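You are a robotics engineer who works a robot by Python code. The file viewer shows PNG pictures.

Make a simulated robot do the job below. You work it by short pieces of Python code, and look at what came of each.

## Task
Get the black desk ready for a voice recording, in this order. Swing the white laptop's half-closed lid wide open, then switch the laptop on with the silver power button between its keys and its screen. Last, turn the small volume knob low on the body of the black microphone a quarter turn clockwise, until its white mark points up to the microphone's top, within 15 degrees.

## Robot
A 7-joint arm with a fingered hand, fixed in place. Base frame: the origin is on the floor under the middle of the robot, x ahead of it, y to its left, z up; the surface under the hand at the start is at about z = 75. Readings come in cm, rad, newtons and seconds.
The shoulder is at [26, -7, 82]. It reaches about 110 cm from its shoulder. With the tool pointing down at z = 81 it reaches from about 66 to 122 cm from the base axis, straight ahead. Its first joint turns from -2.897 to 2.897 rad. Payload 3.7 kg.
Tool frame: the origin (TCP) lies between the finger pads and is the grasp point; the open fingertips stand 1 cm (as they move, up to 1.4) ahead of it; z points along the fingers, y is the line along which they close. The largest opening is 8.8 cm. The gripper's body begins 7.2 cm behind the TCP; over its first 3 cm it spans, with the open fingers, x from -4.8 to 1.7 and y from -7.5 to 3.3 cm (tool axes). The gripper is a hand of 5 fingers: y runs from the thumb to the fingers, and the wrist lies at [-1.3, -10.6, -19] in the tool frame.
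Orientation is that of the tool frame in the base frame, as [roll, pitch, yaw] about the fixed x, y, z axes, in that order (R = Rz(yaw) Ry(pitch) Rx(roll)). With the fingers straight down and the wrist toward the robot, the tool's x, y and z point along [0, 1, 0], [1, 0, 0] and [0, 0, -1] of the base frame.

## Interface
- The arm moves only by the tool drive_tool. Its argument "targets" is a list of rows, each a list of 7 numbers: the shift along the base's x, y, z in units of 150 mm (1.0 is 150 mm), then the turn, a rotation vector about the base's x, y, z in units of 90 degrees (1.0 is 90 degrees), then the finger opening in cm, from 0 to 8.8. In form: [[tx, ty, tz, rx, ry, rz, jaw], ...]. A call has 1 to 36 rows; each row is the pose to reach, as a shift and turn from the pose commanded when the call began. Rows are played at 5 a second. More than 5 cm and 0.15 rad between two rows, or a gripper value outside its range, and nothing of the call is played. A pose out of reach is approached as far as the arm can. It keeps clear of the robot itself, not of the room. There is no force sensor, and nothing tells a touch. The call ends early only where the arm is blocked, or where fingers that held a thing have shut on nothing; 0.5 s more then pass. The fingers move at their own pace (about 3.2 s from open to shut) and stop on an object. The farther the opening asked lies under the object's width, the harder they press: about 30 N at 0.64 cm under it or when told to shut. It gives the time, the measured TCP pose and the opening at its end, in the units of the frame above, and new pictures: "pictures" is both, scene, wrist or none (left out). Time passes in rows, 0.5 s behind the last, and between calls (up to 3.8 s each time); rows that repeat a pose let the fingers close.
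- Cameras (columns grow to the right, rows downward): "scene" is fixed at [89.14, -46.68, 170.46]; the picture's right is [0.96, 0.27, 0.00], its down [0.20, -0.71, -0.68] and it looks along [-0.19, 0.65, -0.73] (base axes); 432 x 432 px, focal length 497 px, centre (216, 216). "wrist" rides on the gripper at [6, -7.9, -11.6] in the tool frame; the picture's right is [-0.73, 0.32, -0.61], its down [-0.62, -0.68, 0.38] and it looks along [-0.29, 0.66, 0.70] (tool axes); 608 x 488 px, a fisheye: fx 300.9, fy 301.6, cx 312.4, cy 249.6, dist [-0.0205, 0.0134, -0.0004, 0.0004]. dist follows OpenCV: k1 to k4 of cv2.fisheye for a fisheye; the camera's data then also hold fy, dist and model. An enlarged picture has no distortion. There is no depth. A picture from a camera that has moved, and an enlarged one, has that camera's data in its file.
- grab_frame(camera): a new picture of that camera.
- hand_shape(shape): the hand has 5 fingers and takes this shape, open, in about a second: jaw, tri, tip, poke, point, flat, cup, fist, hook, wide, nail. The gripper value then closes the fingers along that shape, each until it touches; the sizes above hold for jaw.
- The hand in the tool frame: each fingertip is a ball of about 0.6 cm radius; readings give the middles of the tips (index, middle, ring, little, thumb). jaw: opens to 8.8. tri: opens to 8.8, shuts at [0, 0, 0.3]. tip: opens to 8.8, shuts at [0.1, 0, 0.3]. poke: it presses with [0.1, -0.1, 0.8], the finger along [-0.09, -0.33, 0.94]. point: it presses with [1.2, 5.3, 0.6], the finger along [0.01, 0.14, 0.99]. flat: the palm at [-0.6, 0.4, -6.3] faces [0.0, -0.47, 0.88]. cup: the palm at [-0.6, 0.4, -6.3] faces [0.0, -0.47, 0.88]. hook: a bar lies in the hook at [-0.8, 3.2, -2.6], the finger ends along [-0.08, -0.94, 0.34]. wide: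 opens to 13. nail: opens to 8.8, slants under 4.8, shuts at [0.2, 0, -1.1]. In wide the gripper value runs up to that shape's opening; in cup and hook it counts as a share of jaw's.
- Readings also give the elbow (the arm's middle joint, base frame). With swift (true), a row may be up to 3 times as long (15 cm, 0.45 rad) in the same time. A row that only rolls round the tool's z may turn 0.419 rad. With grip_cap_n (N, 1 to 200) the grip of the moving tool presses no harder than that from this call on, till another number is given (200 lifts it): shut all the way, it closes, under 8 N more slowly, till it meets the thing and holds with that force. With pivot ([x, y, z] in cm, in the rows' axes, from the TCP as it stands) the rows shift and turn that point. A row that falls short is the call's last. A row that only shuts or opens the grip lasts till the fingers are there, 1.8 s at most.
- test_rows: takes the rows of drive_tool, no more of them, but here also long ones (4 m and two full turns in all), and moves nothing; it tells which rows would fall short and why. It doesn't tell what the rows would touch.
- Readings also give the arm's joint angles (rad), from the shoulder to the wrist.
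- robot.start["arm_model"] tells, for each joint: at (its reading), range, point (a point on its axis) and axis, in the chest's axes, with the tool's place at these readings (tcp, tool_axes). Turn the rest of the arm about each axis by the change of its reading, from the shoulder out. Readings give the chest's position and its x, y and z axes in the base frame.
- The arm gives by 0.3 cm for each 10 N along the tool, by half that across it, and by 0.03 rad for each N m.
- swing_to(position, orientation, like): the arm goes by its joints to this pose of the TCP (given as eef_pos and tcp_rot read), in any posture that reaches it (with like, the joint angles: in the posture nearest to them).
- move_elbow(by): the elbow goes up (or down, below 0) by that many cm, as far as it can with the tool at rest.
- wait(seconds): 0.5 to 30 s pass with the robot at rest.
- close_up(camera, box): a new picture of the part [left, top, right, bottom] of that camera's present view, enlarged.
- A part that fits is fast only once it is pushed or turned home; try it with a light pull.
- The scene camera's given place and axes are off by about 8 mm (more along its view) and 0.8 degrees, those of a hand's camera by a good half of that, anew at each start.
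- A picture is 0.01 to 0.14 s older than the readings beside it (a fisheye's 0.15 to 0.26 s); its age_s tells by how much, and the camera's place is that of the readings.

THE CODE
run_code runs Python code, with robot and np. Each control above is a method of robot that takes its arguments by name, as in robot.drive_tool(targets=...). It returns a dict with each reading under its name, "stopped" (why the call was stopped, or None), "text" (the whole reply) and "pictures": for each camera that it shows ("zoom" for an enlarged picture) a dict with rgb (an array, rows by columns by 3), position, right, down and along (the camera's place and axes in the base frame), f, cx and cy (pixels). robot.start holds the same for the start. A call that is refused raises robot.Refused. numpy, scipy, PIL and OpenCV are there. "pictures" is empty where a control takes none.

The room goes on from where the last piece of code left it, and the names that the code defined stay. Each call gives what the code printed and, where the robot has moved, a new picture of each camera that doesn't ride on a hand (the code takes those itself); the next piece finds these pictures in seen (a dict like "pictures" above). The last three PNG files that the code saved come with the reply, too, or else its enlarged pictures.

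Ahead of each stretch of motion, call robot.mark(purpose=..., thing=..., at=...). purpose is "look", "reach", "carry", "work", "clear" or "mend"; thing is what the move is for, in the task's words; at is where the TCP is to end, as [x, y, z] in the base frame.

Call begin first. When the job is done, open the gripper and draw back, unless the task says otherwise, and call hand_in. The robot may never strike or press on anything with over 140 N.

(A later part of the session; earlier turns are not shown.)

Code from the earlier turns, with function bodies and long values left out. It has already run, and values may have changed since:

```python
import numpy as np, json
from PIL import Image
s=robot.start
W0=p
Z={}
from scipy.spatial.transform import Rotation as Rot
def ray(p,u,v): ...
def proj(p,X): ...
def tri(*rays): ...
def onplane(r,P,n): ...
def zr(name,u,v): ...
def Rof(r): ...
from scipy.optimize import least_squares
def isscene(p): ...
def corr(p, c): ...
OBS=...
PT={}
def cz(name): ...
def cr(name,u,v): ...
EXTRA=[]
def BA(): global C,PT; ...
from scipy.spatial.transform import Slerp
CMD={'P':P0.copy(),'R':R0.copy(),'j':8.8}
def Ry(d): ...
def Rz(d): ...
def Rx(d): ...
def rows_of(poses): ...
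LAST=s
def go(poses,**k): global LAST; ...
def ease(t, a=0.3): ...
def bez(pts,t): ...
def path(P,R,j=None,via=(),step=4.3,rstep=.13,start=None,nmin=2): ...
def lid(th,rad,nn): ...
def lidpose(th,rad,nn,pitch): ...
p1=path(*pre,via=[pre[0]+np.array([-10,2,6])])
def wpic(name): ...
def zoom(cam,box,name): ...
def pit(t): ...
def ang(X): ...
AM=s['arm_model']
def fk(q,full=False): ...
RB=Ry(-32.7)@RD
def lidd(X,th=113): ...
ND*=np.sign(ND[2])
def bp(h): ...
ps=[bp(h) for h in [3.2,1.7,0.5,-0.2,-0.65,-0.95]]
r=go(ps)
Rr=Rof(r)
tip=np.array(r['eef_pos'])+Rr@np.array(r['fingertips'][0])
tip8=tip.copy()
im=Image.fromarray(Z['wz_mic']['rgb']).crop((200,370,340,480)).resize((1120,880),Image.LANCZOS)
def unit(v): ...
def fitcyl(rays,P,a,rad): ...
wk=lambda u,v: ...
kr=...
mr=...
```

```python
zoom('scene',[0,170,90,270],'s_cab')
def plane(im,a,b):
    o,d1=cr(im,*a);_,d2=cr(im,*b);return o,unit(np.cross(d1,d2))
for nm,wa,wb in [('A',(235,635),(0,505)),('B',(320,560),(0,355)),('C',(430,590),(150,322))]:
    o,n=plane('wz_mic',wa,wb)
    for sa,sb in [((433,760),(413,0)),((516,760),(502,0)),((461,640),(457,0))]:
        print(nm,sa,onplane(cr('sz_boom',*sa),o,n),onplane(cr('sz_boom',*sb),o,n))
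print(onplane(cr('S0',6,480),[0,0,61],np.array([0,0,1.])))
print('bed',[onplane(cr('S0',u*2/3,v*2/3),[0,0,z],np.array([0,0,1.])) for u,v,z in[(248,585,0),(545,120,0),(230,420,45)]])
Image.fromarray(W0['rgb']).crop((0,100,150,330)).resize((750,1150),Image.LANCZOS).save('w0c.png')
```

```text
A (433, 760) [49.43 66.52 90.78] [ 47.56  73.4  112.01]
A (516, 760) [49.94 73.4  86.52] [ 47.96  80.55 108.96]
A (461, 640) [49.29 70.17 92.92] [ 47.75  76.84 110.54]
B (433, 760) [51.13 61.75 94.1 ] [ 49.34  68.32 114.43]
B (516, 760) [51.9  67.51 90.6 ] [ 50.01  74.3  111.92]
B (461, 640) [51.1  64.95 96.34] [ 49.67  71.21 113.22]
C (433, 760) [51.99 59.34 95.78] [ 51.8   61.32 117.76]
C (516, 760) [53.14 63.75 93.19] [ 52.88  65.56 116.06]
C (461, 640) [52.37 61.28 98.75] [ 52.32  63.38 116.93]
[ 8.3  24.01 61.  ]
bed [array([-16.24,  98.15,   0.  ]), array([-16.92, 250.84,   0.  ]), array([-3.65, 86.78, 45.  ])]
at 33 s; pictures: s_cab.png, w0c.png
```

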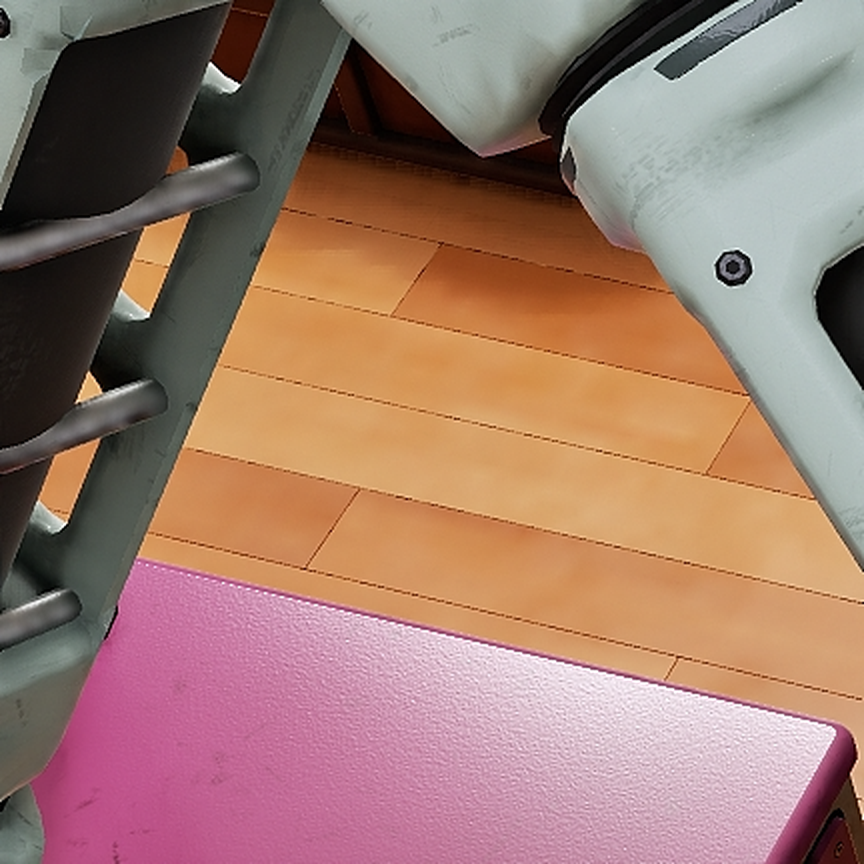

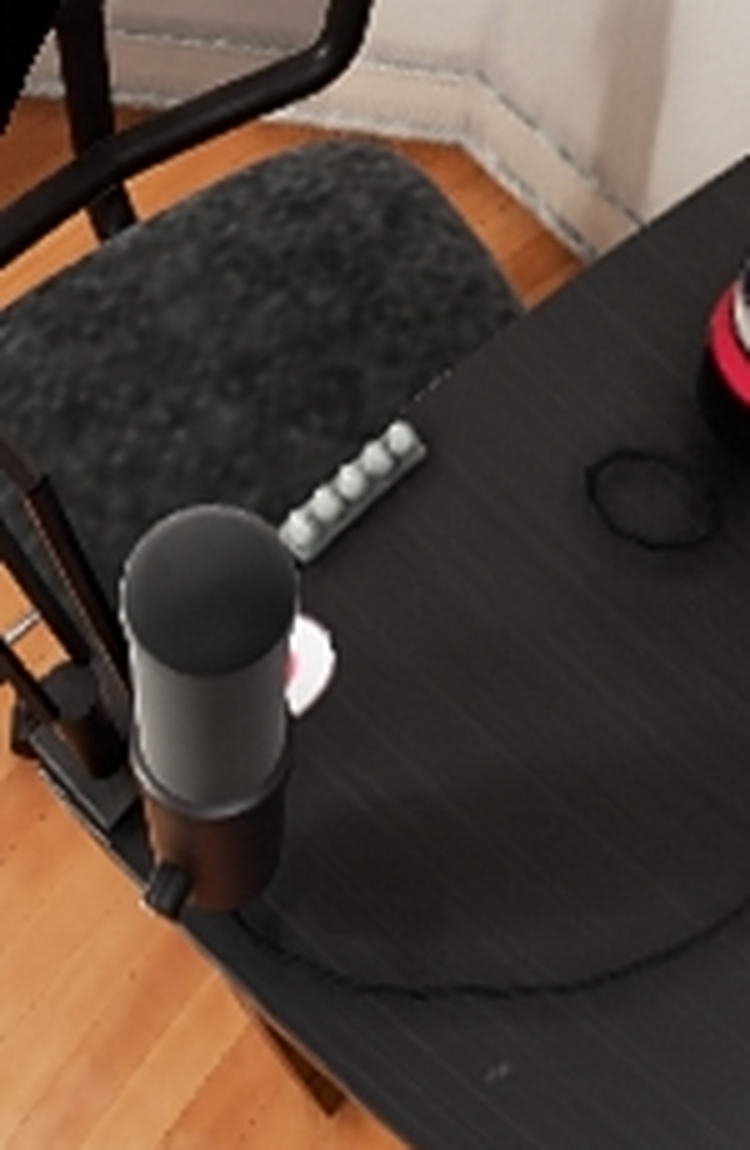

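```python
KE=np.array([48.1,55.0,83.6]);KA=unit([-.95,-.28,.12])
def RK(phi,a=None):
    z=-(KA if a is None else a);y=unit(np.array([0,0,1.])-z*z[2]);x=np.cross(y,z)
    return np.array([x,y,z]).T@Rz(phi)
lo,hi=np.array(AM['range']).T
def ik(P,R,q):
    q=np.array(q,float)
    def e(q):
        p,r_=fk(q);return np.r_[(P-p)/30,Rot.from_matrix(R@r_.T).as_rotvec()]
    for it in range(30):
        e0=e(q)
        if np.linalg.norm(e0)<1e-4:break
        J=np.array([(e0-e(q+1e-5*np.eye(7)[i]))/1e-5 for i in range(7)]).T
        q=np.clip(q+J.T@np.linalg.solve(J@J.T+1e-3*np.eye(6),e0),lo,hi)
    return q,np.linalg.norm(e(q))
def toknob(phi,d=7.5):
    pre=KE+KA*d
    return path(pre,RK(phi),via=[CMD['P']+ND*20,[62,28,108],pre+KA*7+np.array([0,-3,4])],step=4.7,rstep=.14)
for phi in (-135,-110,-90,-70,-45):
    ps=toknob(phi);print('phi',phi,len(ps))
    ex=[(KE,RK(phi),3),(KE,RK(phi+50),3),(KE,RK(phi+100),3)]
    q=LAST['joint angles']
    for i,(P,R,j) in enumerate(ps+ex):
        q,er=ik(P,R,q)
        if i%6==5 or i>=len(ps)-1: print('  ',P,q,round(er,3),fk(q,True)[2][3],fk(q,True)[2][5])
    tt=(ps+ex) if len(ps)<=33 else (ps[1::2]+[ps[-1]]+ex)
    print(robot.test_rows(targets=rows_of(tt))['text'].split('\n')[0])
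```

```text
phi -135 38
   [93.71 -8.87 96.3 ] [-0.92  0.4  -1.22  2.02 -0.82 -0.56  0.9 ] 0.0 [ 40.99   6.29 124.23] [ 74.25 -10.6  105.89]
   [ 84.19   0.29 103.33] [-1.82  0.29 -1.93  2.18 -0.82 -0.51  0.45] 0.0 [ 26.83   5.57 127.  ] [ 64.26  -3.36 111.28]
   [ 66.18  19.43 102.68] [-2.34  0.82 -2.19  2.4  -0.96 -0.61  0.47] 0.0 [  5.99  18.67 115.57] [ 46.7   12.7  109.71]
   [48.74 38.18 95.31] [-2.66  1.11 -1.95  2.36 -1.12 -0.44  0.54] 0.0 [ -8.66  15.42 104.  ] [ 30.74  28.62 102.96]
   [40.29 49.79 87.34] [-2.68  1.19 -1.71  2.19 -1.31 -0.43  0.47] 0.0 [-10.61  16.04  99.83] [24.11 38.68 96.75]
   [40.79 52.76 84.63] [-2.6   1.22 -1.66  2.13 -1.33 -0.52  0.28] 0.0 [-9.32 18.92 98.44] [25.5  41.4  95.16]
   [40.96 52.9  84.5 ] [-2.6   1.22 -1.66  2.13 -1.33 -0.53  0.27] 0.0 [-9.16 19.16 98.4 ] [25.72 41.53 95.1 ]
   [48.1 55.  83.6] [-2.42  1.23 -1.62  2.06 -1.19 -0.59  0.1 ] 0.0 [-4.16 25.09 97.84] [32.86 43.63 94.2 ]
   [48.1 55.  83.6] [-2.43  1.3  -1.51  2.21  0.   -0.7  -0.14] 0.0 [-5.3  25.62 94.13] [33.08 39.46 86.21]
   [48.1 55.  83.6] [-2.44  1.57 -1.48  2.14  1.   -0.6   0.02] 0.0 [-6.96 26.28 81.42] [31.12 42.59 77.99]
every row is in reach
phi -110 38
   [93.71 -8.87 96.3 ] [-0.92  0.4  -1.22  2.03 -0.8  -0.56  0.91] 0.0 [ 41.01   6.29 124.23] [ 74.17 -10.63 105.73]
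   [ 84.19   0.29 103.33] [-1.8   0.3  -1.92  2.2  -0.73 -0.54  0.48] 0.0 [ 26.98   5.94 126.89] [ 64.01  -3.51 110.55]
   [ 66.18  19.43 102.68] [-2.32  0.84 -2.17  2.44 -0.76 -0.66  0.51] 0.0 [  6.03  19.76 114.73] [ 46.36  12.22 108.07]
   [48.74 38.18 95.31] [-2.63  1.22 -1.95  2.42 -0.75 -0.51  0.54] 0.0 [-9.89 17.63 99.18] [ 30.49  27.43 100.34]
   [40.29 49.79 87.34] [-2.67  1.39 -1.77  2.27 -0.79 -0.53  0.46] 0.0 [-12.78  17.64  90.93] [24.22 36.42 93.41]
   [40.79 52.76 84.63] [-2.6   1.46 -1.75  2.23 -0.8  -0.67  0.33] 0.0 [-11.4   20.53  87.95] [25.89 38.51 91.62]
   [40.96 52.9  84.5 ] [-2.59  1.46 -1.75  2.23 -0.8  -0.68  0.32] 0.0 [-11.23  20.79  87.79] [26.13 38.6  91.56]
   [48.1 55.  83.6] [-2.41  1.49 -1.73  2.16 -0.7  -0.78  0.25] 0.0 [-5.77 27.14 86.29] [33.28 40.71 90.66]
   [48.1 55.  83.6] [-2.44  1.69 -1.64  2.2   0.23 -0.6   0.42] 0.0 [-6.57 26.29 76.83] [32.32 40.13 81.71]
   [48.1 55.  83.6] [-2.35  2.06 -1.94  2.03  0.65  0.15  1.11] 0.185 [-0.74 25.49 61.29] [29.54 46.54 80.46]
every row is in reach
phi -90 38
   [93.71 -8.87 96.3 ] [-0.92  0.4  -1.22  2.03 -0.79 -0.56  0.92] 0.0 [ 41.01   6.25 124.24] [ 74.13 -10.63 105.64]
   [ 84.19   0.29 103.33] [-1.8   0.3  -1.91  2.21 -0.67 -0.55  0.51] 0.0 [ 27.04   6.12 126.84] [ 63.85  -3.49 110.09]
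   [ 66.18  19.43 102.68] [-2.31  0.86 -2.16  2.47 -0.62 -0.67  0.56] 0.0 [  5.96  20.4  114.17] [ 46.07  12.24 106.9 ]
   [48.74 38.18 95.31] [-2.61  1.3  -1.94  2.45 -0.5  -0.51  0.61] 0.0 [-10.49  18.84  95.82] [30.15 27.24 98.23]
   [40.29 49.79 87.34] [-2.66  1.53 -1.77  2.31 -0.48 -0.52  0.56] 0.0 [-13.34  18.24  84.82] [23.97 35.7  90.35]
   [40.79 52.76 84.63] [-2.59  1.61 -1.76  2.28 -0.47 -0.67  0.48] 0.0 [-11.66  20.83  80.89] [25.77 37.4  88.13]
   [40.96 52.9  84.5 ] [-2.59  1.61 -1.76  2.27 -0.47 -0.68  0.47] 0.0 [-11.46  21.09  80.67] [26.03 37.46 88.04]
   [48.1 55.  83.6] [-2.41  1.65 -1.75  2.21 -0.38 -0.78  0.45] 0.0 [-5.75 27.34 79.13] [33.17 39.56 87.14]
   [48.1 55.  83.6] [-2.43  1.9  -1.71  2.15  0.47 -0.37  0.67] 0.0 [-4.94 25.1  67.5 ] [31.39 41.97 78.64]
   [48.1 55.  83.6] [-2.36  2.06 -1.9   1.93  0.2   0.41  1.8 ] 0.079 [-0.74 25.41 61.16] [28.44 50.07 77.54]
every row is in reach
phi -70 38
   [93.71 -8.87 96.3 ] [-0.92  0.4  -1.22  2.03 -0.78 -0.56  0.93] 0.0 [ 41.     6.2  124.26] [ 74.1  -10.62 105.57]
   [ 84.19   0.29 103.33] [-1.79  0.3  -1.9   2.22 -0.61 -0.56  0.54] 0.0 [ 27.05   6.26 126.8 ] [ 63.71  -3.38 109.74]
   [ 66.18  19.43 102.68] [-2.3   0.87 -2.13  2.48 -0.49 -0.66  0.63] 0.0 [  5.78  20.91 113.61] [ 45.77  12.57 105.93]
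   [48.74 38.18 95.31] [-2.6   1.37 -1.91  2.46 -0.28 -0.46  0.7 ] 0.0 [-10.94  19.72  92.62] [29.69 27.69 96.29]
   [40.29 49.79 87.34] [-2.66  1.65 -1.76  2.31 -0.21 -0.44  0.7 ] 0.0 [-13.28  18.35  79.08] [23.45 35.99 87.3 ]
   [40.79 52.76 84.63] [-2.6   1.75 -1.75  2.28 -0.18 -0.56  0.66] 0.0 [-11.21  20.41  74.27] [25.28 37.49 84.5 ]
   [40.96 52.9  84.5 ] [-2.59  1.76 -1.75  2.28 -0.17 -0.57  0.66] 0.0 [-10.99  20.63  73.99] [25.54 37.53 84.37]
   [48.1 55.  83.6] [-2.41  1.79 -1.75  2.21 -0.11 -0.67  0.66] 0.0 [-5.23 26.62 72.46] [32.68 39.63 83.47]
   [48.1 55.  83.6] [-2.39  2.06 -1.85  2.08  0.69 -0.03  0.89] 0.067 [-1.77 24.42 60.99] [30.14 44.87 78.07]
   [48.1 55.  83.6] [-2.32  2.06 -1.93  1.82  0.29  0.67  1.99] 0.03 [ 0.35 26.35 61.27] [27.64 53.44 77.08]
every row is in reach
phi -45 38
   [93.71 -8.87 96.3 ] [-0.92  0.4  -1.21  2.03 -0.77 -0.56  0.94] 0.0 [ 40.96   6.11 124.3 ] [ 74.07 -10.6  105.53]
   [ 84.19   0.29 103.33] [-1.8   0.31 -1.9   2.22 -0.54 -0.55  0.59] 0.0 [ 27.01   6.4  126.76] [ 63.58  -3.13 109.46]
   [ 66.18  19.43 102.68] [-2.3   0.89 -2.11  2.49 -0.34 -0.62  0.72] 0.0 [  5.42  21.45 112.89] [ 45.42  13.32 105.03]
   [48.74 38.18 95.31] [-2.59  1.45 -1.88  2.45 -0.05 -0.35  0.84] 0.0 [-11.27  20.55  88.65] [29.03 28.99 94.35]
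   [40.29 49.79 87.34] [-2.65  1.8  -1.77  2.27  0.08 -0.23  0.89] 0.0 [-12.24  18.21  72.11] [22.51 37.68 84.  ]
   [40.79 52.76 84.63] [-2.6   1.92 -1.76  2.24  0.13 -0.3   0.9 ] 0.0 [-9.49 19.39 66.45] [24.24 39.26 80.42]
   [40.96 52.9  84.5 ] [-2.59  1.93 -1.76  2.23  0.13 -0.31  0.9 ] 0.0 [-9.23 19.53 66.11] [24.5  39.31 80.24]
   [48.1 55.  83.6] [-2.41  1.96 -1.78  2.17  0.18 -0.4   0.93] 0.0 [-3.69 24.98 64.85] [31.64 41.41 79.34]
   [48.1 55.  83.6] [-2.36  2.06 -1.89  1.95  0.19  0.34  1.75] 0.091 [-0.93 25.24 61.14] [28.68 49.19 77.8 ]
   [48.1 55.  83.6] [-2.26  2.05 -2.02  1.71  0.47  0.96  2.17] 0.0 [ 2.22 28.16 62.06] [26.96 57.05 78.83]
every row is in reach
at 33 s; pictures: scene
```

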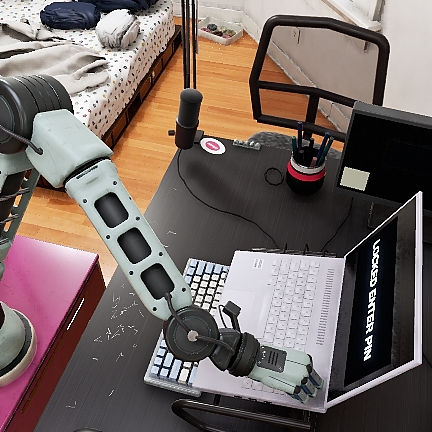

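```python
def ikw(P,R,q,Wt,k=0,qr=None):
    q=np.array(q,float)
    def e(q):
        p,r_=fk(q);return np.r_[(P-p)/30,Rot.from_matrix(R@r_.T).as_rotvec()]
    Wi=np.diag(1/np.array(Wt,float))
    for it in range(30):
        e0=e(q)
        if np.linalg.norm(e0)<1e-4 and it>0:break
        J=np.array([(e0-e(q+1e-5*np.eye(7)[i]))/1e-5 for i in range(7)]).T
        dq=Wi@J.T@np.linalg.solve(J@Wi@J.T+1e-4*np.eye(6),e0)
        if it==0 and k:
            nn=np.linalg.svd(J)[2][-1];dq+=k*nn*(nn@(qr-q))
        q=np.clip(q+dq,lo,hi)
    return q,np.linalg.norm(e(q))
q0=np.array(AM['at'])
for Wt,k in [([1]*7,0),([1]*7,.1),([4,4,4,4,1,1,1],0),([10,10,10,10,1,1,1],0)]:
    q=q0
    for P,R,j in p1:q,_=ikw(P,R,q,Wt,k,q0)
    print(Wt,k,q,fk(q,True)[2][3])
    q=[-0.658, -0.234, -0.335, 2.405, -2.724, 0.866, 2.726]
    for t in np.linspace(32,93.5,18):q,_=ikw(*lidpose(t,20,-.65,pit(t))[:2],q,Wt,k,q0)
    print('    ',q,fk(q,True)[2][3])
    for phi in (-135,-110,-90):
        q=LAST['joint angles']
        for P,R,j in toknob(phi):q,_=ikw(P,R,q,Wt,k,q0)
        qa=q
        for a in range(0,101,10):q,_=ikw(KE,RK(phi+a),q,Wt,k,q0)
        print('      ',phi,qa,fk(qa,True)[2][3],q,fk(q,True)[2][3])
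```

```text
[1, 1, 1, 1, 1, 1, 1] 0 [-0.57 -0.22 -0.27  2.4  -2.75  0.86  2.76] [ 21.32 -11.28 128.27]
     [-1.    0.48 -1.27  1.46 -1.87 -0.35  2.29] [ 41.67   9.84 122.71]
       -135 [-2.6   1.21 -1.66  2.13 -1.33 -0.53  0.27] [-9.13 19.13 98.51] [-2.44  1.83 -1.65  2.14  0.78 -0.37  0.41] [-5.86 25.29 70.18]
       -110 [-2.59  1.46 -1.75  2.23 -0.8  -0.68  0.32] [-11.23  20.78  87.86] [-2.36  2.06 -1.93  2.03  0.58  0.14  1.18] [-0.87 25.36 61.25]
       -90 [-2.59  1.61 -1.76  2.27 -0.46 -0.68  0.47] [-11.47  21.08  80.72] [-2.37  2.06 -1.86  1.93  0.07  0.41  1.92] [-1.12 24.99 61.01]
[1, 1, 1, 1, 1, 1, 1] 0.1 [-0.92 -0.26 -0.55  2.4  -2.7   0.9   2.64] [ 22.64 -14.94 127.9 ]
     [-0.18  0.24 -0.06  1.46 -0.7   0.19  0.74] [ 41.02  -4.4  126.18]
       -135 [ 0.56 -0.86  1.74  2.13 -1.15 -0.15 -0.11] [ -2.24  15.59 111.64] [ 0.71 -1.47  1.74  2.14  1.03 -0.7  -0.08] [-6.39 26.58 86.03]
       -110 [ 0.53 -1.22  1.54  2.23 -0.59 -0.51 -0.05] [-9.69 18.58 98.17] [ 0.73 -1.47  1.79  2.03  1.55 -0.76 -0.18] [-5.76 27.21 85.8 ]
       -90 [-1.6   0.4  -0.03  2.27  0.72 -1.1  -1.79] [ 25.53  15.21 123.13] [-1.64  0.8  -0.14  1.93  1.23 -1.87 -0.21] [ 24.18  29.48 111.25]
[4, 4, 4, 4, 1, 1, 1] 0 [-0.58 -0.22 -0.27  2.4  -2.74  0.86  2.76] [ 21.35 -11.38 128.27]
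     [-0.37  0.25 -0.29  1.46 -0.4   0.16  0.49] [ 40.81  -2.53 126.1 ]
       -135 [-1.62  0.33 -0.05  2.13  1.32 -0.65 -2.97] [ 25.32  12.24 124.59] [-1.48  0.67 -0.01  2.14  0.73 -1.73 -0.9 ] [ 29.1   25.27 115.72]
       -110 [-1.68  0.35 -0.13  2.23  0.86 -0.82 -2.19] [ 24.29  12.98 124.22] [-1.56  0.76 -0.07  2.03  0.99 -1.86 -0.51] [ 26.63  28.09 112.94]
       -90 [-1.73  0.41 -0.19  2.27  0.72 -1.06 -1.74] [ 23.16  15.22 123.03] [-1.62  0.8  -0.12  1.93  1.22 -1.89 -0.21] [ 24.85  29.45 111.31]
[10, 10, 10, 10, 1, 1, 1] 0 [-0.59 -0.22 -0.28  2.4  -2.74  0.86  2.76] [ 21.36 -11.41 128.27]
     [-0.43  0.26 -0.37  1.46 -0.28  0.16  0.38] [ 40.76  -1.87 126.04]
       -135 [-1.72  0.34 -0.17  2.13  1.33 -0.61 -2.95] [ 23.83  12.25 124.54] [-1.61  0.68 -0.17  2.14  0.78 -1.67 -0.84] [ 25.54  25.62 115.52]
       -110 [-1.75  0.36 -0.21  2.23  0.86 -0.8  -2.16] [ 23.3   12.99 124.16] [-1.65  0.76 -0.19  2.03  1.03 -1.8  -0.47] [ 23.88  28.25 112.69]
       -90 [-1.77  0.41 -0.23  2.27  0.71 -1.05 -1.72] [ 22.45  15.23 122.97] [-1.68  0.81 -0.2   1.93  1.26 -1.84 -0.19] [ 22.7   29.52 111.06]
at 33 s; pictures: none, as the robot has not moved
```

```python
HP=np.array([[0,0,1],[2,3.5,-2],[-4.8,3.5,-3],[-4.8,-4.6,-6],[2,-4.6,-4],[8,-7.9,-11.6],[-1.3,-10.6,-19]])
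def micd(X):
    a=np.array([52,56.7,79]);b=np.array([55,55.9,97]);t=np.clip((X-a)@(b-a)/((b-a)@(b-a)),0,1);d1=np.linalg.norm(X-a-t*(b-a))-3
    a=np.array([52,60,88]);b=np.array([52,64,125]);t=np.clip((X-a)@(b-a)/((b-a)@(b-a)),0,1);d2=np.linalg.norm(X-a-t*(b-a))-2
    return min(d1,d2)
lift=path(np.array([86,-6,105.]),RB,via=[CMD['P']+ND*8])
ql=LAST['joint angles']
for P,R,j in lift: ql,_=ikw(P,R,ql,[1]*7)
print(len(lift),ql)
for phi in(-135,-120,-105,-90):
  for Pm in ([40,52.6,84.6],[37.5,49,87],[37,45,90]):
    for like in ([-1.73,0.41,-0.19,2.27,0.72,-1.06,-1.74],[-2.1,0.45,-0.7,2.27,0.5,-.8,-1.5],[-2.4,0.55,-1.1,2.27,0.2,-.6,-1.]):
        qm,er=ikw(np.array(Pm),RK(phi),like,[4,4,4,4,1,1,1])
        md=1e9;mz=1e9
        for t in np.linspace(0,1,30):
            P,R=fk(ql+(qm-ql)*t);md=min(md,min(micd(P+R@h) for h in HP))
        q=qm
        for P,R,j in path(KE,RK(phi),start=(np.array(Pm),RK(phi),3)):q,_=ikw(P,R,q,[1]*7)
        qa=q;mx=0
        for a in range(0,101,10):
            qn,e2=ikw(KE,RK(phi+a),q,[1]*7);mx=max(mx,abs(qn-q).max());q=qn
        print(phi,Pm,qm,'clear',round(md,1),fk(qm,True)[2][3].round(),'end',q,fk(q,True)[2][3].round(),round(mx,2))
```

```text
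6 [-2.51  0.07 -2.54  2.06 -0.59 -0.09  0.61]
-135 [40, 52.6, 84.6] [-1.81  0.34 -0.25  2.13  1.35 -0.6  -2.95] clear 0.3 [ 22.  12. 125.] end [-1.43  0.67  0.05  2.14  0.71 -1.75 -0.93] [ 30.  25. 116.] 0.36
-135 [40, 52.6, 84.6] [-2.38  0.5  -0.96  2.13  1.34 -0.3  -2.79] clear 2.4 [ 11.  12. 122.] end [-1.63  0.68 -0.19  2.14  0.79 -1.66 -0.82] [ 25.  26. 115.] 0.24
-135 [40, 52.6, 84.6] [-2.57  0.73 -1.29  2.13  0.33 -0.05 -1.65] clear 4.1 [  1.  14. 116.] end [-2.01  0.8  -0.66  2.14  0.92 -1.42 -0.62] [ 13.  27. 112.] 0.16
-135 [37.5, 49, 87] [-1.84  0.23 -0.21  2.21  1.44 -0.66 -3.  ] clear 2.9 [ 23.   8. 126.] end [-1.42  0.67  0.06  2.14  0.71 -1.76 -0.93] [ 31.  25. 116.] 0.36
-135 [37.5, 49, 87] [-2.47  0.36 -0.95  2.21  1.48 -0.42 -2.97] clear 4.8 [ 14.   7. 125.] end [-1.62  0.68 -0.19  2.14  0.79 -1.66 -0.83] [ 25.  26. 115.] 0.25
-135 [37.5, 49, 87] [-2.74  0.71 -1.43  2.21  0.47 -0.   -1.79] clear 7.3 [ -1.   9. 117.] end [-1.94  0.77 -0.57  2.14  0.89 -1.47 -0.66] [ 16.  26. 113.] 0.17
-135 [37, 45, 90] [-1.85  0.11 -0.18  2.27  1.51 -0.69 -3.  ] clear 5.8 [ 24.   2. 128.] end [-1.44  0.67  0.03  2.14  0.72 -1.75 -0.92] [ 30.  25. 116.] 0.36
-135 [37, 45, 90] [-2.47  0.17 -0.86  2.27  1.54 -0.58 -3.  ] clear 6.8 [ 20.   2. 127.] end [-1.62  0.68 -0.18  2.14  0.78 -1.66 -0.83] [ 25.  26. 115.] 0.27
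-135 [37, 45, 90] [-2.86  0.69 -1.61  2.27  0.55  0.04 -1.91] clear 9.9 [ -1.   5. 118.] end [-1.89  0.75 -0.51  2.14  0.88 -1.51 -0.69] [ 17.  26. 114.] 0.18
-120 [40, 52.6, 84.6] [-1.77  0.34 -0.21  2.2   1.03 -0.7  -2.45] clear 0.8 [ 23.  12. 125.] end [-1.43  0.73  0.07  2.07  0.83 -1.88 -0.71] [ 31.  27. 114.] 0.25
-120 [40, 52.6, 84.6] [-2.23  0.43 -0.75  2.2   0.95 -0.53 -2.25] clear 2.3 [ 15.  12. 123.] end [-1.7   0.75 -0.26  2.07  0.96 -1.72 -0.58] [ 22.  27. 113.] 0.19
-120 [40, 52.6, 84.6] [-2.54  0.68 -1.23  2.2   0.47 -0.29 -1.59] clear 4.2 [  3.  13. 117.] end [-1.98  0.84 -0.62  2.07  1.08 -1.51 -0.45] [ 13.  28. 110.] 0.16
-120 [37.5, 49, 87] [-1.81  0.23 -0.18  2.27  1.13 -0.74 -2.53] clear 3.5 [ 23.   8. 126.] end [-1.42  0.73  0.08  2.07  0.83 -1.88 -0.72] [ 31.  27. 114.] 0.25
-120 [37.5, 49, 87] [-2.31  0.3  -0.75  2.27  1.09 -0.59 -2.42] clear 4.6 [ 17.   7. 125.] end [-1.69  0.74 -0.25  2.07  0.95 -1.72 -0.59] [ 23.  27. 113.] 0.2
-120 [37.5, 49, 87] [-2.72  0.62 -1.34  2.27  0.67 -0.28 -1.81] clear 7.0 [  2.   8. 119.] end [-1.91  0.81 -0.53  2.07  1.05 -1.57 -0.49] [ 16.  28. 112.] 0.17
-120 [37, 45, 90] [-1.83  0.11 -0.17  2.34  1.2  -0.75 -2.63] clear 6.2 [ 24.   2. 128.] end [-1.42  0.73  0.08  2.07  0.83 -1.88 -0.72] [ 31.  27. 114.] 0.25
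-120 [37, 45, 90] [-2.37  0.15 -0.75  2.34  1.19 -0.67 -2.58] clear 6.8 [ 21.   2. 128.] end [-1.7   0.74 -0.25  2.07  0.95 -1.72 -0.59] [ 23.  27. 113.] 0.19
-120 [37, 45, 90] [-2.86  0.47 -1.46  2.34  0.97 -0.33 -2.2 ] clear 9.2 [  7.   3. 123.] end [-1.83  0.78 -0.42  2.07  1.01 -1.63 -0.53] [ 19.  28. 113.] 0.17
-105 [40, 52.6, 84.6] [-1.75  0.36 -0.19  2.25  0.83 -0.87 -2.06] clear 0.9 [ 23.  13. 124.] end [-1.45  0.77  0.07  2.    0.98 -1.95 -0.49] [ 30.  28. 113.] 0.19
-105 [40, 52.6, 84.6] [-2.19  0.44 -0.7   2.25  0.76 -0.72 -1.86] clear 2.0 [ 15.  13. 123.] end [-1.76  0.8  -0.32  2.    1.14 -1.74 -0.36] [ 20.  29. 112.] 0.16
-105 [40, 52.6, 84.6] [-2.51  0.68 -1.16  2.25  0.52 -0.53 -1.42] clear 3.6 [  4.  14. 117.] end [-2.01  0.89 -0.64  2.    1.27 -1.52 -0.28] [ 12.  29. 108.] 0.15
-105 [37.5, 49, 87] [-1.8   0.26 -0.16  2.32  0.92 -0.89 -2.13] clear 3.2 [ 23.   9. 126.] end [-1.45  0.77  0.08  2.    0.97 -1.96 -0.49] [ 30.  28. 112.] 0.19
-105 [37.5, 49, 87] [-2.27  0.32 -0.7   2.32  0.88 -0.77 -2.  ] clear 4.2 [ 17.   8. 125.] end [-1.75  0.79 -0.31  2.    1.13 -1.75 -0.37] [ 21.  29. 112.] 0.16
-105 [37.5, 49, 87] [-2.66  0.57 -1.23  2.32  0.66 -0.53 -1.6 ] clear 6.0 [  4.   9. 120.] end [-1.97  0.87 -0.59  2.    1.25 -1.56 -0.29] [ 13.  29. 109.] 0.15
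-105 [37, 45, 90] [-1.82  0.13 -0.16  2.4   0.98 -0.89 -2.21] clear 6.0 [ 24.   3. 128.] end [-1.45  0.77  0.07  2.    0.98 -1.95 -0.49] [ 30.  28. 113.] 0.19
-105 [37, 45, 90] [-2.33  0.17 -0.71  2.4   0.95 -0.81 -2.14] clear 6.6 [ 20.   3. 127.] end [-1.76  0.8  -0.31  2.    1.14 -1.74 -0.36] [ 21.  29. 112.] 0.16
-105 [37, 45, 90] [-2.84  0.42 -1.36  2.4   0.79 -0.57 -1.82] clear 8.3 [  8.   3. 124.] end [-1.94  0.86 -0.54  2.    1.23 -1.6  -0.3 ] [ 15.  29. 110.] 0.15
-90 [40, 52.6, 84.6] [-1.75  0.4  -0.18  2.28  0.74 -1.07 -1.75] clear 0.3 [ 23.  15. 123.] end [-1.46  0.8   0.08  1.93  1.12 -2.   -0.27] [ 30.  29. 111.] 0.16
-90 [40, 52.6, 84.6] [-2.16  0.49 -0.67  2.28  0.71 -0.93 -1.56] clear 1.4 [ 14.  15. 122.] end [-1.78  0.83 -0.33  1.93  1.31 -1.75 -0.17] [ 19.  30. 110.] 0.14
-90 [40, 52.6, 84.6] [-2.48  0.71 -1.11  2.28  0.58 -0.74 -1.22] clear 3.2 [  3.  16. 116.] end [-2.03  0.94 -0.67  1.93  1.46 -1.51 -0.12] [ 11.  30. 107.] 0.13
-90 [37.5, 49, 87] [-1.79  0.3  -0.15  2.36  0.81 -1.09 -1.81] clear 2.8 [ 23.  11. 125.] end [-1.46  0.8   0.09  1.93  1.12 -2.01 -0.27] [ 30.  29. 111.] 0.16
-90 [37.5, 49, 87] [-2.24  0.37 -0.67  2.36  0.79 -0.96 -1.67] clear 3.9 [ 16.  10. 124.] end [-1.78  0.83 -0.33  1.93  1.31 -1.76 -0.17] [ 20.  30. 110.] 0.14
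-90 [37.5, 49, 87] [-2.62  0.6  -1.17  2.36  0.67 -0.75 -1.35] clear 5.6 [  4.  10. 119.] end [-2.01  0.92 -0.64  1.93  1.44 -1.54 -0.13] [ 12.  30. 107.] 0.13
-90 [37, 45, 90] [-1.81  0.18 -0.14  2.44  0.85 -1.08 -1.87] clear 5.5 [ 24.   5. 127.] end [-1.46  0.8   0.08  1.93  1.12 -2.   -0.27] [ 30.  29. 111.] 0.16
-90 [37, 45, 90] [-2.3   0.22 -0.68  2.44  0.83 -0.99 -1.78] clear 6.2 [ 19.   5. 127.] end [-1.78  0.83 -0.33  1.93  1.31 -1.76 -0.17] [ 20.  30. 110.] 0.14
-90 [37, 45, 90] [-2.77  0.45 -1.26  2.44  0.73 -0.79 -1.52] clear 7.8 [  8.   5. 123.] end [-1.99  0.91 -0.61  1.93  1.43 -1.56 -0.13] [ 12.  30. 108.] 0.13
at 33 s; pictures: none, as the robot has not moved
```

```python
import time
AX=np.array(AM['axis']);AX/=np.linalg.norm(AX,axis=1)[:,None];PP=np.array(AM['point']);QA=np.array(AM['at']);CH=np.array(s['chest position']);TC=np.array(AM['tcp']);TA=np.array(AM['tool_axes']).T
KS=[np.array([[0,-a[2],a[1]],[a[2],0,-a[0]],[-a[1],a[0],0]]) for a in AX];K2=[k@k for k in KS];I3=np.eye(3)
def fkj(q):
    R=I3;t=np.zeros(3);A=[];O=[]
    for i in range(7):
        A.append(R@AX[i]);O.append(R@PP[i]+t)
        d=q[i]-QA[i];M=I3+np.sin(d)*KS[i]+(1-np.cos(d))*K2[i]
        t=t+R@(PP[i]-M@PP[i]);R=R@M
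    P=R@TC+t;A=np.array(A);O=np.array(O)
    return P+CH,R@TA,np.vstack([np.cross(A,P-O).T/30,A.T]),O+CH
def step(P,R,q,n=3,lam=1e-3):
    for _ in range(n):
        p,r_,J,O=fkj(q);E=R@r_.T
        e=np.r_[(P-p)/30,.5*np.array([E[2,1]-E[1,2],E[0,2]-E[2,0],E[1,0]-E[0,1]])]
        q=np.clip(q+J.T@np.linalg.solve(J@J.T+lam*np.eye(6),e),lo,hi)
    return q,np.linalg.norm(e),O
def apath(pts,Ra,Rb,n,g=1.,j=(8.8,8.8),a=.2):
    tt=np.linspace(0,1,200);pp=bez([np.array(p,float)[None] for p in pts],tt[:,None]);sl=np.r_[0,np.cumsum(np.linalg.norm(np.diff(pp,axis=0),axis=1))]
    u=np.clip(ease(np.arange(1,n+1)/n,a),0,1);P=np.array([np.interp(u*sl[-1],sl,pp[:,k]) for k in range(3)]).T
    w=np.clip((u-.04)/.96,0,1);w=w+g*w*(1-w)
    RR=Slerp([0,1],Rot.from_matrix([Ra,Rb]))(np.clip(w,0,1)).as_matrix()
    return [(P[i],RR[i],j[0]+(j[1]-j[0])*u[i]) for i in range(n)],sl[-1]
rng=np.random.default_rng(0);out=[];t0=time.time();pre=KE+KA*8
while time.time()-t0<25:
    v1=CMD['P']+ND*rng.uniform(18,30);v2=rng.uniform([40,-15,98],[95,45,130]);v3=pre+rng.uniform([-10,-22,0],[0,-3,15]);phi=rng.choice([-135,-120,-105,-90]);g=rng.uniform(-.5,.5)
    ps,Ln=apath([CMD['P'],v1,v2,v3,pre],RB,RK(phi),28,g)
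    q=np.array(LAST['joint angles']);me=0;mq=0
    for P,R,j in ps:
        qn,e,O=step(P,R,q);me=max(me,e);mq=max(mq,abs(qn-q).max());q=qn
    out.append((O[3][2],Ln,phi,g,v1,v2,v3,q,me,mq,O[3]))
print(len(out))
out=[o for o in out if o[8]<.01]
out.sort(key=lambda o:-(min(o[0],120)-o[1]*.7-o[9]*20))
for o in out[:14]: print(round(o[1]),o[2],round(o[3],2),o[4].round(),o[5].round(),o[6].round(),o[7],round(o[9],2),o[10].round())
```

```text
2529
106 -135 -0.27 [ 88. -10. 121.] [ 93.  -6. 129.] [39. 46. 92.] [-1.21  0.36  0.44  2.13 -1.83  0.81  0.11] 0.38 [ 31.  12. 124.]
91 -135 -0.16 [ 91. -10. 110.] [72. 34. 99.] [39. 43. 95.] [-2.62  1.08 -1.57  2.13 -1.34 -0.38  0.21] 0.24 [ -8.  17. 104.]
93 -135 0.23 [ 91. -10. 111.] [ 89.  30. 104.] [38. 49. 92.] [-2.62  1.07 -1.56  2.13 -1.34 -0.37  0.2 ] 0.2 [ -7.  17. 104.]
95 -135 -0.28 [ 90. -10. 114.] [ 86.  34. 102.] [37. 46. 97.] [-2.62  1.02 -1.53  2.13 -1.33 -0.31  0.16] 0.24 [ -6.  17. 106.]
92 -135 -0.43 [ 91. -10. 112.] [75. 35. 99.] [38. 35. 95.] [-2.62  1.07 -1.56  2.13 -1.34 -0.37  0.2 ] 0.26 [ -7.  17. 104.]
94 -135 0.23 [ 91. -10. 111.] [ 85.  39. 109.] [37. 45. 86.] [-2.62  1.08 -1.57  2.13 -1.34 -0.38  0.2 ] 0.2 [ -7.  17. 104.]
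96 -135 -0.42 [ 90. -10. 114.] [ 81.  41. 103.] [31. 40. 95.] [-2.61  1.02 -1.53  2.13 -1.33 -0.31  0.16] 0.26 [ -6.  17. 106.]
94 -135 -0.34 [ 90. -10. 114.] [ 88.  40. 101.] [35. 31. 91.] [-2.62  1.06 -1.56  2.13 -1.34 -0.36  0.19] 0.22 [ -7.  17. 105.]
95 -135 -0.25 [ 90. -10. 113.] [ 88.  37. 107.] [35. 39. 90.] [-2.62  1.06 -1.56  2.13 -1.34 -0.36  0.19] 0.23 [ -7.  17. 105.]
94 -135 -0.37 [ 91. -10. 112.] [ 88.  26. 101.] [31. 34. 91.] [-2.62  1.06 -1.56  2.13 -1.34 -0.36  0.19] 0.26 [ -7.  17. 104.]
96 -135 -0.26 [ 91. -10. 112.] [ 88.  38. 112.] [40. 44. 90.] [-2.62  1.06 -1.55  2.13 -1.34 -0.36  0.19] 0.22 [ -7.  17. 105.]
95 -135 0.19 [ 89. -10. 117.] [ 95.  26. 102.] [35. 36. 89.] [-2.62  1.06 -1.55  2.13 -1.34 -0.36  0.19] 0.23 [ -7.  17. 105.]
105 -135 -0.15 [ 88. -10. 121.] [ 86.  -8. 121.] [35. 49. 95.] [ 0.57 -0.78  1.81  2.13 -0.68 -0.07 -0.62] 0.4 [  0.  14. 114.]
95 -135 -0.06 [ 90. -10. 114.] [ 94.  26. 107.] [39. 34. 89.] [-2.62  1.08 -1.57  2.13 -1.34 -0.38  0.2 ] 0.23 [ -7.  17. 104.]
at 33 s; pictures: none, as the robot has not moved
```

```python
def lapd(X):
    d=X-np.array([97.8,2.3,92.5]);t=np.array([ND[2],0,-ND[0]]);l=np.array([d@t,d[1],d@ND])
    d1=np.linalg.norm(l-np.clip(l,[-22,-19,-17],[0,19,0]))
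    th=np.radians(113);u=np.array([-np.cos(th),0,np.sin(th)]);d2=np.linalg.norm(d-u*np.clip(d@u,0,22)-np.array([0,np.clip(d[1],-15.2,15.2),0]))
    return min(d1,d2)
for Pl in ([93,-9.5,100.],[90,-8.5,102.],[88,-8,102.],[86,-6,105.]):
    lift=path(np.array(Pl),RB,via=[CMD['P']+ND*7],step=3.5)
    ql=np.array(LAST['joint angles'])
    for P,R,j in lift: ql,_,_=step(P,R,ql,5)
    print(Pl,len(lift),ql)
    for phi in (-105,-90):
      for Pm in ([37,45,90],[35,46,90],[34,47,88],[34,43,90]):
        qm,er=ikw(np.array(Pm),RK(phi),[-2.2,0.3,-0.7,2.35,0.8,-.8,-1.9],[4,4,4,4,1,1,1])
        md=ld=1e9;tr=[]
        for t in np.linspace(0,1,31):
            P,R=fk(ql+(qm-ql)*t);md=min(md,min(micd(P+R@h) for h in HP));ld=min(ld,min(lapd(P+R@h) for h in HP));tr.append(P)
        print('   ',phi,Pm,qm,'mic',round(md,1),'lap',round(ld,1),np.array(tr[6:30:6]).round().tolist())
```

```text
[93, -9.5, 100.0] 5 [-0.91  0.27 -1.15  1.97 -0.96 -0.36  1.09]
    -105 [37, 45, 90] [-2.3   0.16 -0.67  2.4   0.96 -0.82 -2.15] mic 4.5 lap 6.4 [[90.0, 12.0, 98.0], [80.0, 30.0, 97.0], [67.0, 41.0, 95.0], [52.0, 46.0, 93.0]]
    -105 [35, 46, 90] [-2.32  0.19 -0.65  2.37  1.02 -0.83 -2.18] mic 3.3 lap 6.4 [[90.0, 13.0, 98.0], [80.0, 31.0, 97.0], [66.0, 43.0, 95.0], [50.0, 48.0, 93.0]]
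    -105 [34, 47, 88] [-2.32  0.26 -0.64  2.36  1.01 -0.83 -2.11] mic 2.4 lap 6.1 [[90.0, 13.0, 98.0], [80.0, 32.0, 96.0], [66.0, 44.0, 94.0], [50.0, 49.0, 91.0]]
    -105 [34, 43, 90] [-2.36  0.13 -0.64  2.43  1.06 -0.89 -2.2 ] mic 4.8 lap 6.5 [[89.0, 13.0, 98.0], [79.0, 31.0, 97.0], [64.0, 42.0, 95.0], [49.0, 46.0, 93.0]]
    -90 [37, 45, 90] [-2.28  0.22 -0.65  2.44  0.84 -1.   -1.79] mic 3.9 lap 6.0 [[89.0, 13.0, 98.0], [79.0, 31.0, 96.0], [66.0, 42.0, 94.0], [51.0, 47.0, 92.0]]
    -90 [35, 46, 90] [-2.31  0.24 -0.63  2.41  0.9  -1.   -1.82] mic 2.8 lap 6.2 [[89.0, 14.0, 98.0], [79.0, 32.0, 96.0], [65.0, 44.0, 95.0], [49.0, 48.0, 92.0]]
    -90 [34, 47, 88] [-2.3   0.31 -0.62  2.39  0.9  -1.01 -1.76] mic 1.8 lap 5.7 [[89.0, 14.0, 97.0], [79.0, 33.0, 95.0], [65.0, 45.0, 93.0], [49.0, 49.0, 91.0]]
    -90 [34, 43, 90] [-2.35  0.18 -0.62  2.47  0.93 -1.06 -1.84] mic 4.3 lap 6.2 [[89.0, 14.0, 98.0], [78.0, 32.0, 96.0], [63.0, 43.0, 95.0], [48.0, 46.0, 92.0]]
[90, -8.5, 102.0] 5 [-1.1   0.14 -1.26  2.02 -0.91 -0.25  0.97]
    -105 [37, 45, 90] [-2.3   0.16 -0.67  2.4   0.96 -0.82 -2.15] mic 5.1 lap 8.4 [[87.0, 13.0, 100.0], [78.0, 30.0, 98.0], [65.0, 41.0, 95.0], [51.0, 46.0, 93.0]]
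    -105 [35, 46, 90] [-2.32  0.19 -0.65  2.37  1.02 -0.83 -2.18] mic 4.1 lap 8.7 [[87.0, 13.0, 100.0], [77.0, 31.0, 98.0], [64.0, 42.0, 96.0], [49.0, 47.0, 93.0]]
    -105 [34, 47, 88] [-2.32  0.26 -0.64  2.36  1.01 -0.83 -2.11] mic 3.1 lap 8.2 [[87.0, 14.0, 99.0], [77.0, 32.0, 97.0], [64.0, 43.0, 95.0], [49.0, 48.0, 91.0]]
    -105 [34, 43, 90] [-2.36  0.13 -0.64  2.43  1.06 -0.89 -2.2 ] mic 5.6 lap 8.7 [[86.0, 14.0, 100.0], [76.0, 31.0, 98.0], [62.0, 42.0, 96.0], [48.0, 46.0, 93.0]]
    -90 [37, 45, 90] [-2.28  0.22 -0.65  2.44  0.84 -1.   -1.79] mic 4.7 lap 8.1 [[86.0, 14.0, 99.0], [77.0, 31.0, 97.0], [64.0, 42.0, 95.0], [50.0, 46.0, 93.0]]
    -90 [35, 46, 90] [-2.31  0.24 -0.63  2.41  0.9  -1.   -1.82] mic 3.5 lap 8.4 [[86.0, 14.0, 99.0], [77.0, 32.0, 97.0], [63.0, 43.0, 95.0], [49.0, 48.0, 93.0]]
    -90 [34, 47, 88] [-2.3   0.31 -0.62  2.39  0.9  -1.01 -1.76] mic 2.6 lap 8.0 [[87.0, 15.0, 99.0], [77.0, 33.0, 97.0], [63.0, 44.0, 94.0], [48.0, 49.0, 91.0]]
    -90 [34, 43, 90] [-2.35  0.18 -0.62  2.47  0.93 -1.06 -1.84] mic 5.1 lap 8.4 [[86.0, 15.0, 99.0], [75.0, 32.0, 97.0], [61.0, 43.0, 95.0], [47.0, 46.0, 93.0]]
[88, -8, 102.0] 6 [-1.38  0.09 -1.49  2.06 -0.75 -0.21  0.78]
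    -105 [37, 45, 90] [-2.3   0.16 -0.67  2.4   0.96 -0.82 -2.15] mic 6.0 lap 9.1 [[85.0, 12.0, 100.0], [76.0, 29.0, 98.0], [64.0, 40.0, 96.0], [50.0, 45.0, 93.0]]
    -105 [35, 46, 90] [-2.32  0.19 -0.65  2.37  1.02 -0.83 -2.18] mic 5.0 lap 9.4 [[85.0, 13.0, 100.0], [76.0, 30.0, 98.0], [63.0, 41.0, 96.0], [49.0, 47.0, 93.0]]
    -105 [34, 47, 88] [-2.32  0.26 -0.64  2.36  1.01 -0.83 -2.11] mic 4.0 lap 9.2 [[85.0, 13.0, 100.0], [76.0, 31.0, 98.0], [63.0, 42.0, 95.0], [48.0, 48.0, 92.0]]
    -105 [34, 43, 90] [-2.36  0.13 -0.64  2.43  1.06 -0.89 -2.2 ] mic 6.5 lap 9.2 [[84.0, 13.0, 100.0], [75.0, 30.0, 98.0], [62.0, 41.0, 96.0], [47.0, 45.0, 93.0]]
    -90 [37, 45, 90] [-2.28  0.22 -0.65  2.44  0.84 -1.   -1.79] mic 5.5 lap 9.0 [[85.0, 13.0, 100.0], [76.0, 30.0, 98.0], [63.0, 41.0, 95.0], [50.0, 46.0, 93.0]]
    -90 [35, 46, 90] [-2.31  0.24 -0.63  2.41  0.9  -1.   -1.82] mic 4.4 lap 9.4 [[85.0, 14.0, 100.0], [75.0, 31.0, 98.0], [62.0, 42.0, 96.0], [48.0, 47.0, 93.0]]
    -90 [34, 47, 88] [-2.3   0.31 -0.62  2.39  0.9  -1.01 -1.76] mic 3.5 lap 9.2 [[85.0, 14.0, 100.0], [75.0, 32.0, 98.0], [62.0, 43.0, 95.0], [48.0, 48.0, 91.0]]
    -90 [34, 43, 90] [-2.35  0.18 -0.62  2.47  0.93 -1.06 -1.84] mic 6.1 lap 9.2 [[84.0, 14.0, 100.0], [74.0, 31.0, 98.0], [61.0, 42.0, 95.0], [47.0, 45.0, 93.0]]
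[86, -6, 105.0] 8 [-2.18  0.1  -2.25  2.06 -0.85 -0.12  0.9 ]
    -105 [37, 45, 90] [-2.3   0.16 -0.67  2.4   0.96 -0.82 -2.15] mic 6.0 lap 12.1 [[82.0, 14.0, 102.0], [74.0, 30.0, 100.0], [62.0, 41.0, 97.0], [49.0, 46.0, 94.0]]
    -105 [35, 46, 90] [-2.32  0.19 -0.65  2.37  1.02 -0.83 -2.18] mic 5.1 lap 12.7 [[82.0, 15.0, 103.0], [73.0, 31.0, 101.0], [61.0, 42.0, 98.0], [48.0, 47.0, 94.0]]
    -105 [34, 47, 88] [-2.32  0.26 -0.64  2.36  1.01 -0.83 -2.11] mic 4.3 lap 13.1 [[82.0, 15.0, 103.0], [73.0, 32.0, 101.0], [60.0, 43.0, 97.0], [47.0, 48.0, 93.0]]
    -105 [34, 43, 90] [-2.36  0.13 -0.64  2.43  1.06 -0.89 -2.2 ] mic 6.4 lap 11.9 [[82.0, 15.0, 102.0], [72.0, 32.0, 100.0], [60.0, 42.0, 97.0], [46.0, 45.0, 94.0]]
    -90 [37, 45, 90] [-2.28  0.22 -0.65  2.44  0.84 -1.   -1.79] mic 5.6 lap 12.5 [[82.0, 15.0, 103.0], [73.0, 31.0, 100.0], [61.0, 42.0, 97.0], [48.0, 46.0, 94.0]]
    -90 [35, 46, 90] [-2.31  0.24 -0.63  2.41  0.9  -1.   -1.82] mic 4.7 lap 13.0 [[82.0, 16.0, 103.0], [72.0, 33.0, 101.0], [60.0, 43.0, 98.0], [47.0, 48.0, 94.0]]
    -90 [34, 47, 88] [-2.3   0.31 -0.62  2.39  0.9  -1.01 -1.76] mic 4.0 lap 13.4 [[82.0, 16.0, 103.0], [72.0, 33.0, 101.0], [59.0, 44.0, 98.0], [46.0, 49.0, 93.0]]
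    -90 [34, 43, 90] [-2.35  0.18 -0.62  2.47  0.93 -1.06 -1.84] mic 6.2 lap 12.3 [[82.0, 16.0, 102.0], [71.0, 33.0, 100.0], [59.0, 43.0, 97.0], [46.0, 46.0, 94.0]]
at 33 s; pictures: none, as the robot has not moved
```

```python
lift=path(np.array([89,-8,102.]),RB,via=[CMD['P']+ND*7],step=3.5)
ql=np.array(LAST['joint angles'])
for P,R,j in lift: ql,_,_=step(P,R,ql,5)
print([p[0] for p in lift],ql)
for phi in (-105,-95):
  for Pm in ([37,39,90],[36,40,88],[38,37,90]):
    for q1 in (-2.0,-2.3,-2.6):
        qm,er=ikw(np.array(Pm),RK(phi),[q1,0.2,q1+1.65,2.45,0.9,-.9,-2.1],[100,4,4,4,1,1,1])
        md=ld=1e9;tr=[]
        for t in np.linspace(0,1,31):
            P,R=fk(ql+(qm-ql)*t);md=min(md,min(micd(P+R@h) for h in HP));ld=min(ld,min(lapd(P+R@h) for h in HP));tr.append(P)
        q=qm;mx=0
        for P,R,j in path(KE,RK(phi),via=[KE+KA*10],start=(np.array(Pm),RK(phi),3),step=2):
            qn,_,_=step(P,R,q,5);mx=max(mx,abs(qn-q).max());q=qn
        qa=q
        for a in range(0,101,10): q,_,O=step(KE,RK(phi+a),q,5)
        print(phi,Pm,qm,round(er,3),'mic',round(md,1),'lap',round(ld,1),round(mx,2),qa,q,O[3].round())
```

```text
[array([94.96, -9.61, 93.43]), array([93.75, -9.41, 96.55]), array([91.95, -8.95, 99.36]), array([ 89.86,  -8.29, 101.39]), array([ 89.,  -8., 102.])] [-1.22  0.12 -1.35  2.04 -0.83 -0.22  0.88]
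-105 [37, 39, 90] [-2.    0.02 -0.31  2.54  0.98 -0.93 -2.2 ] 0.0 mic 9.1 lap 8.0 0.04 [-1.73  0.44 -0.38  2.18  0.59 -0.76 -1.87] [-1.56  0.77 -0.06  2.    1.03 -1.88 -0.44] [ 27.  28. 113.]
-105 [37, 39, 90] [-2.3   0.03 -0.62  2.54  0.98 -0.92 -2.19] 0.0 mic 9.2 lap 8.4 0.05 [-1.93  0.49 -0.61  2.18  0.54 -0.7  -1.74] [-1.72  0.79 -0.27  2.    1.12 -1.77 -0.38] [ 22.  29. 112.]
-105 [37, 39, 90] [-2.6   0.04 -0.92  2.54  0.97 -0.91 -2.18] 0.0 mic 9.3 lap 8.7 0.06 [-2.06  0.54 -0.78  2.18  0.47 -0.66 -1.61] [-1.83  0.82 -0.41  2.    1.18 -1.68 -0.34] [ 18.  29. 111.]
-105 [36, 40, 88] [-2.    0.09 -0.29  2.53  0.97 -0.96 -2.13] 0.0 mic 8.1 lap 7.6 0.04 [-1.73  0.44 -0.37  2.18  0.6  -0.76 -1.88] [-1.55  0.77 -0.05  2.    1.03 -1.89 -0.44] [ 27.  28. 113.]
-105 [36, 40, 88] [-2.3   0.11 -0.61  2.53  0.96 -0.92 -2.1 ] 0.0 mic 8.2 lap 7.9 0.04 [-1.93  0.49 -0.61  2.18  0.54 -0.71 -1.74] [-1.72  0.79 -0.26  2.    1.12 -1.77 -0.38] [ 22.  29. 112.]
-105 [36, 40, 88] [-2.6   0.15 -0.93  2.53  0.94 -0.88 -2.06] 0.0 mic 8.5 lap 7.9 0.05 [-2.06  0.54 -0.79  2.18  0.47 -0.66 -1.6 ] [-1.84  0.82 -0.41  2.    1.18 -1.68 -0.34] [ 18.  29. 111.]
-105 [38, 37, 90] [-2.   -0.02 -0.33  2.57  0.95 -0.93 -2.19] 0.036 mic 10.3 lap 8.0 0.05 [-1.75  0.44 -0.39  2.18  0.59 -0.76 -1.87] [-1.57  0.77 -0.07  2.    1.04 -1.88 -0.44] [ 26.  28. 112.]
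-105 [38, 37, 90] [-2.3  -0.02 -0.63  2.57  0.96 -0.94 -2.19] 0.036 mic 10.3 lap 8.5 0.06 [-1.94  0.49 -0.62  2.18  0.53 -0.7  -1.73] [-1.73  0.79 -0.28  2.    1.12 -1.77 -0.37] [ 22.  29. 112.]
-105 [38, 37, 90] [-2.6  -0.03 -0.92  2.57  0.96 -0.95 -2.2 ] 0.036 mic 10.3 lap 8.9 0.07 [-2.07  0.55 -0.79  2.18  0.47 -0.66 -1.6 ] [-1.84  0.82 -0.42  2.    1.18 -1.68 -0.33] [ 18.  29. 111.]
-95 [37, 39, 90] [-2.    0.06 -0.31  2.57  0.89 -1.05 -1.96] 0.001 mic 8.7 lap 7.9 0.04 [-1.74  0.47 -0.38  2.2   0.54 -0.9  -1.67] [-1.57  0.79 -0.07  1.95  1.14 -1.91 -0.3 ] [ 26.  29. 112.]
-95 [37, 39, 90] [-2.3   0.07 -0.62  2.57  0.88 -1.03 -1.94] 0.001 mic 8.9 lap 8.2 0.05 [-1.94  0.52 -0.63  2.2   0.5  -0.84 -1.53] [-1.75  0.81 -0.29  1.95  1.24 -1.78 -0.24] [ 21.  29. 111.]
-95 [37, 39, 90] [-2.6   0.09 -0.94  2.57  0.87 -1.   -1.91] 0.001 mic 9.0 lap 8.4 0.06 [-2.08  0.59 -0.81  2.2   0.45 -0.79 -1.4 ] [-1.87  0.85 -0.45  1.95  1.3  -1.67 -0.21] [ 17.  29. 110.]
-95 [36, 40, 88] [-2.    0.13 -0.29  2.56  0.89 -1.08 -1.9 ] 0.0 mic 7.7 lap 7.5 0.04 [-1.73  0.47 -0.37  2.2   0.54 -0.9  -1.67] [-1.57  0.79 -0.06  1.95  1.14 -1.91 -0.3 ] [ 26.  29. 112.]
-95 [36, 40, 88] [-2.3   0.15 -0.61  2.56  0.88 -1.04 -1.86] 0.0 mic 7.9 lap 7.7 0.04 [-1.94  0.52 -0.63  2.2   0.5  -0.84 -1.53] [-1.74  0.81 -0.29  1.95  1.24 -1.78 -0.24] [ 21.  29. 111.]
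-95 [36, 40, 88] [-2.6   0.2  -0.94  2.56  0.86 -0.98 -1.8 ] 0.0 mic 8.2 lap 7.7 0.05 [-2.09  0.59 -0.82  2.2   0.45 -0.79 -1.39] [-1.88  0.85 -0.46  1.95  1.31 -1.67 -0.21] [ 16.  29. 110.]
-95 [38, 37, 90] [-2.    0.02 -0.33  2.57  0.86 -1.05 -1.95] 0.1 mic 9.2 lap 8.3 0.05 [-1.75  0.47 -0.4   2.2   0.54 -0.9  -1.66] [-1.58  0.79 -0.08  1.95  1.15 -1.9  -0.29] [ 26.  29. 112.]
-95 [38, 37, 90] [-2.3   0.02 -0.63  2.57  0.86 -1.05 -1.94] 0.1 mic 9.2 lap 8.6 0.05 [-1.95  0.52 -0.64  2.2   0.5  -0.84 -1.53] [-1.75  0.81 -0.3   1.95  1.24 -1.77 -0.24] [ 21.  29. 111.]
-95 [38, 37, 90] [-2.6   0.02 -0.94  2.57  0.86 -1.04 -1.94] 0.101 mic 9.3 lap 8.9 0.06 [-2.09  0.59 -0.82  2.2   0.45 -0.79 -1.4 ] [-1.87  0.85 -0.46  1.95  1.31 -1.67 -0.21] [ 17.  29. 110.]
at 33 s; pictures: none, as the robot has not moved
```

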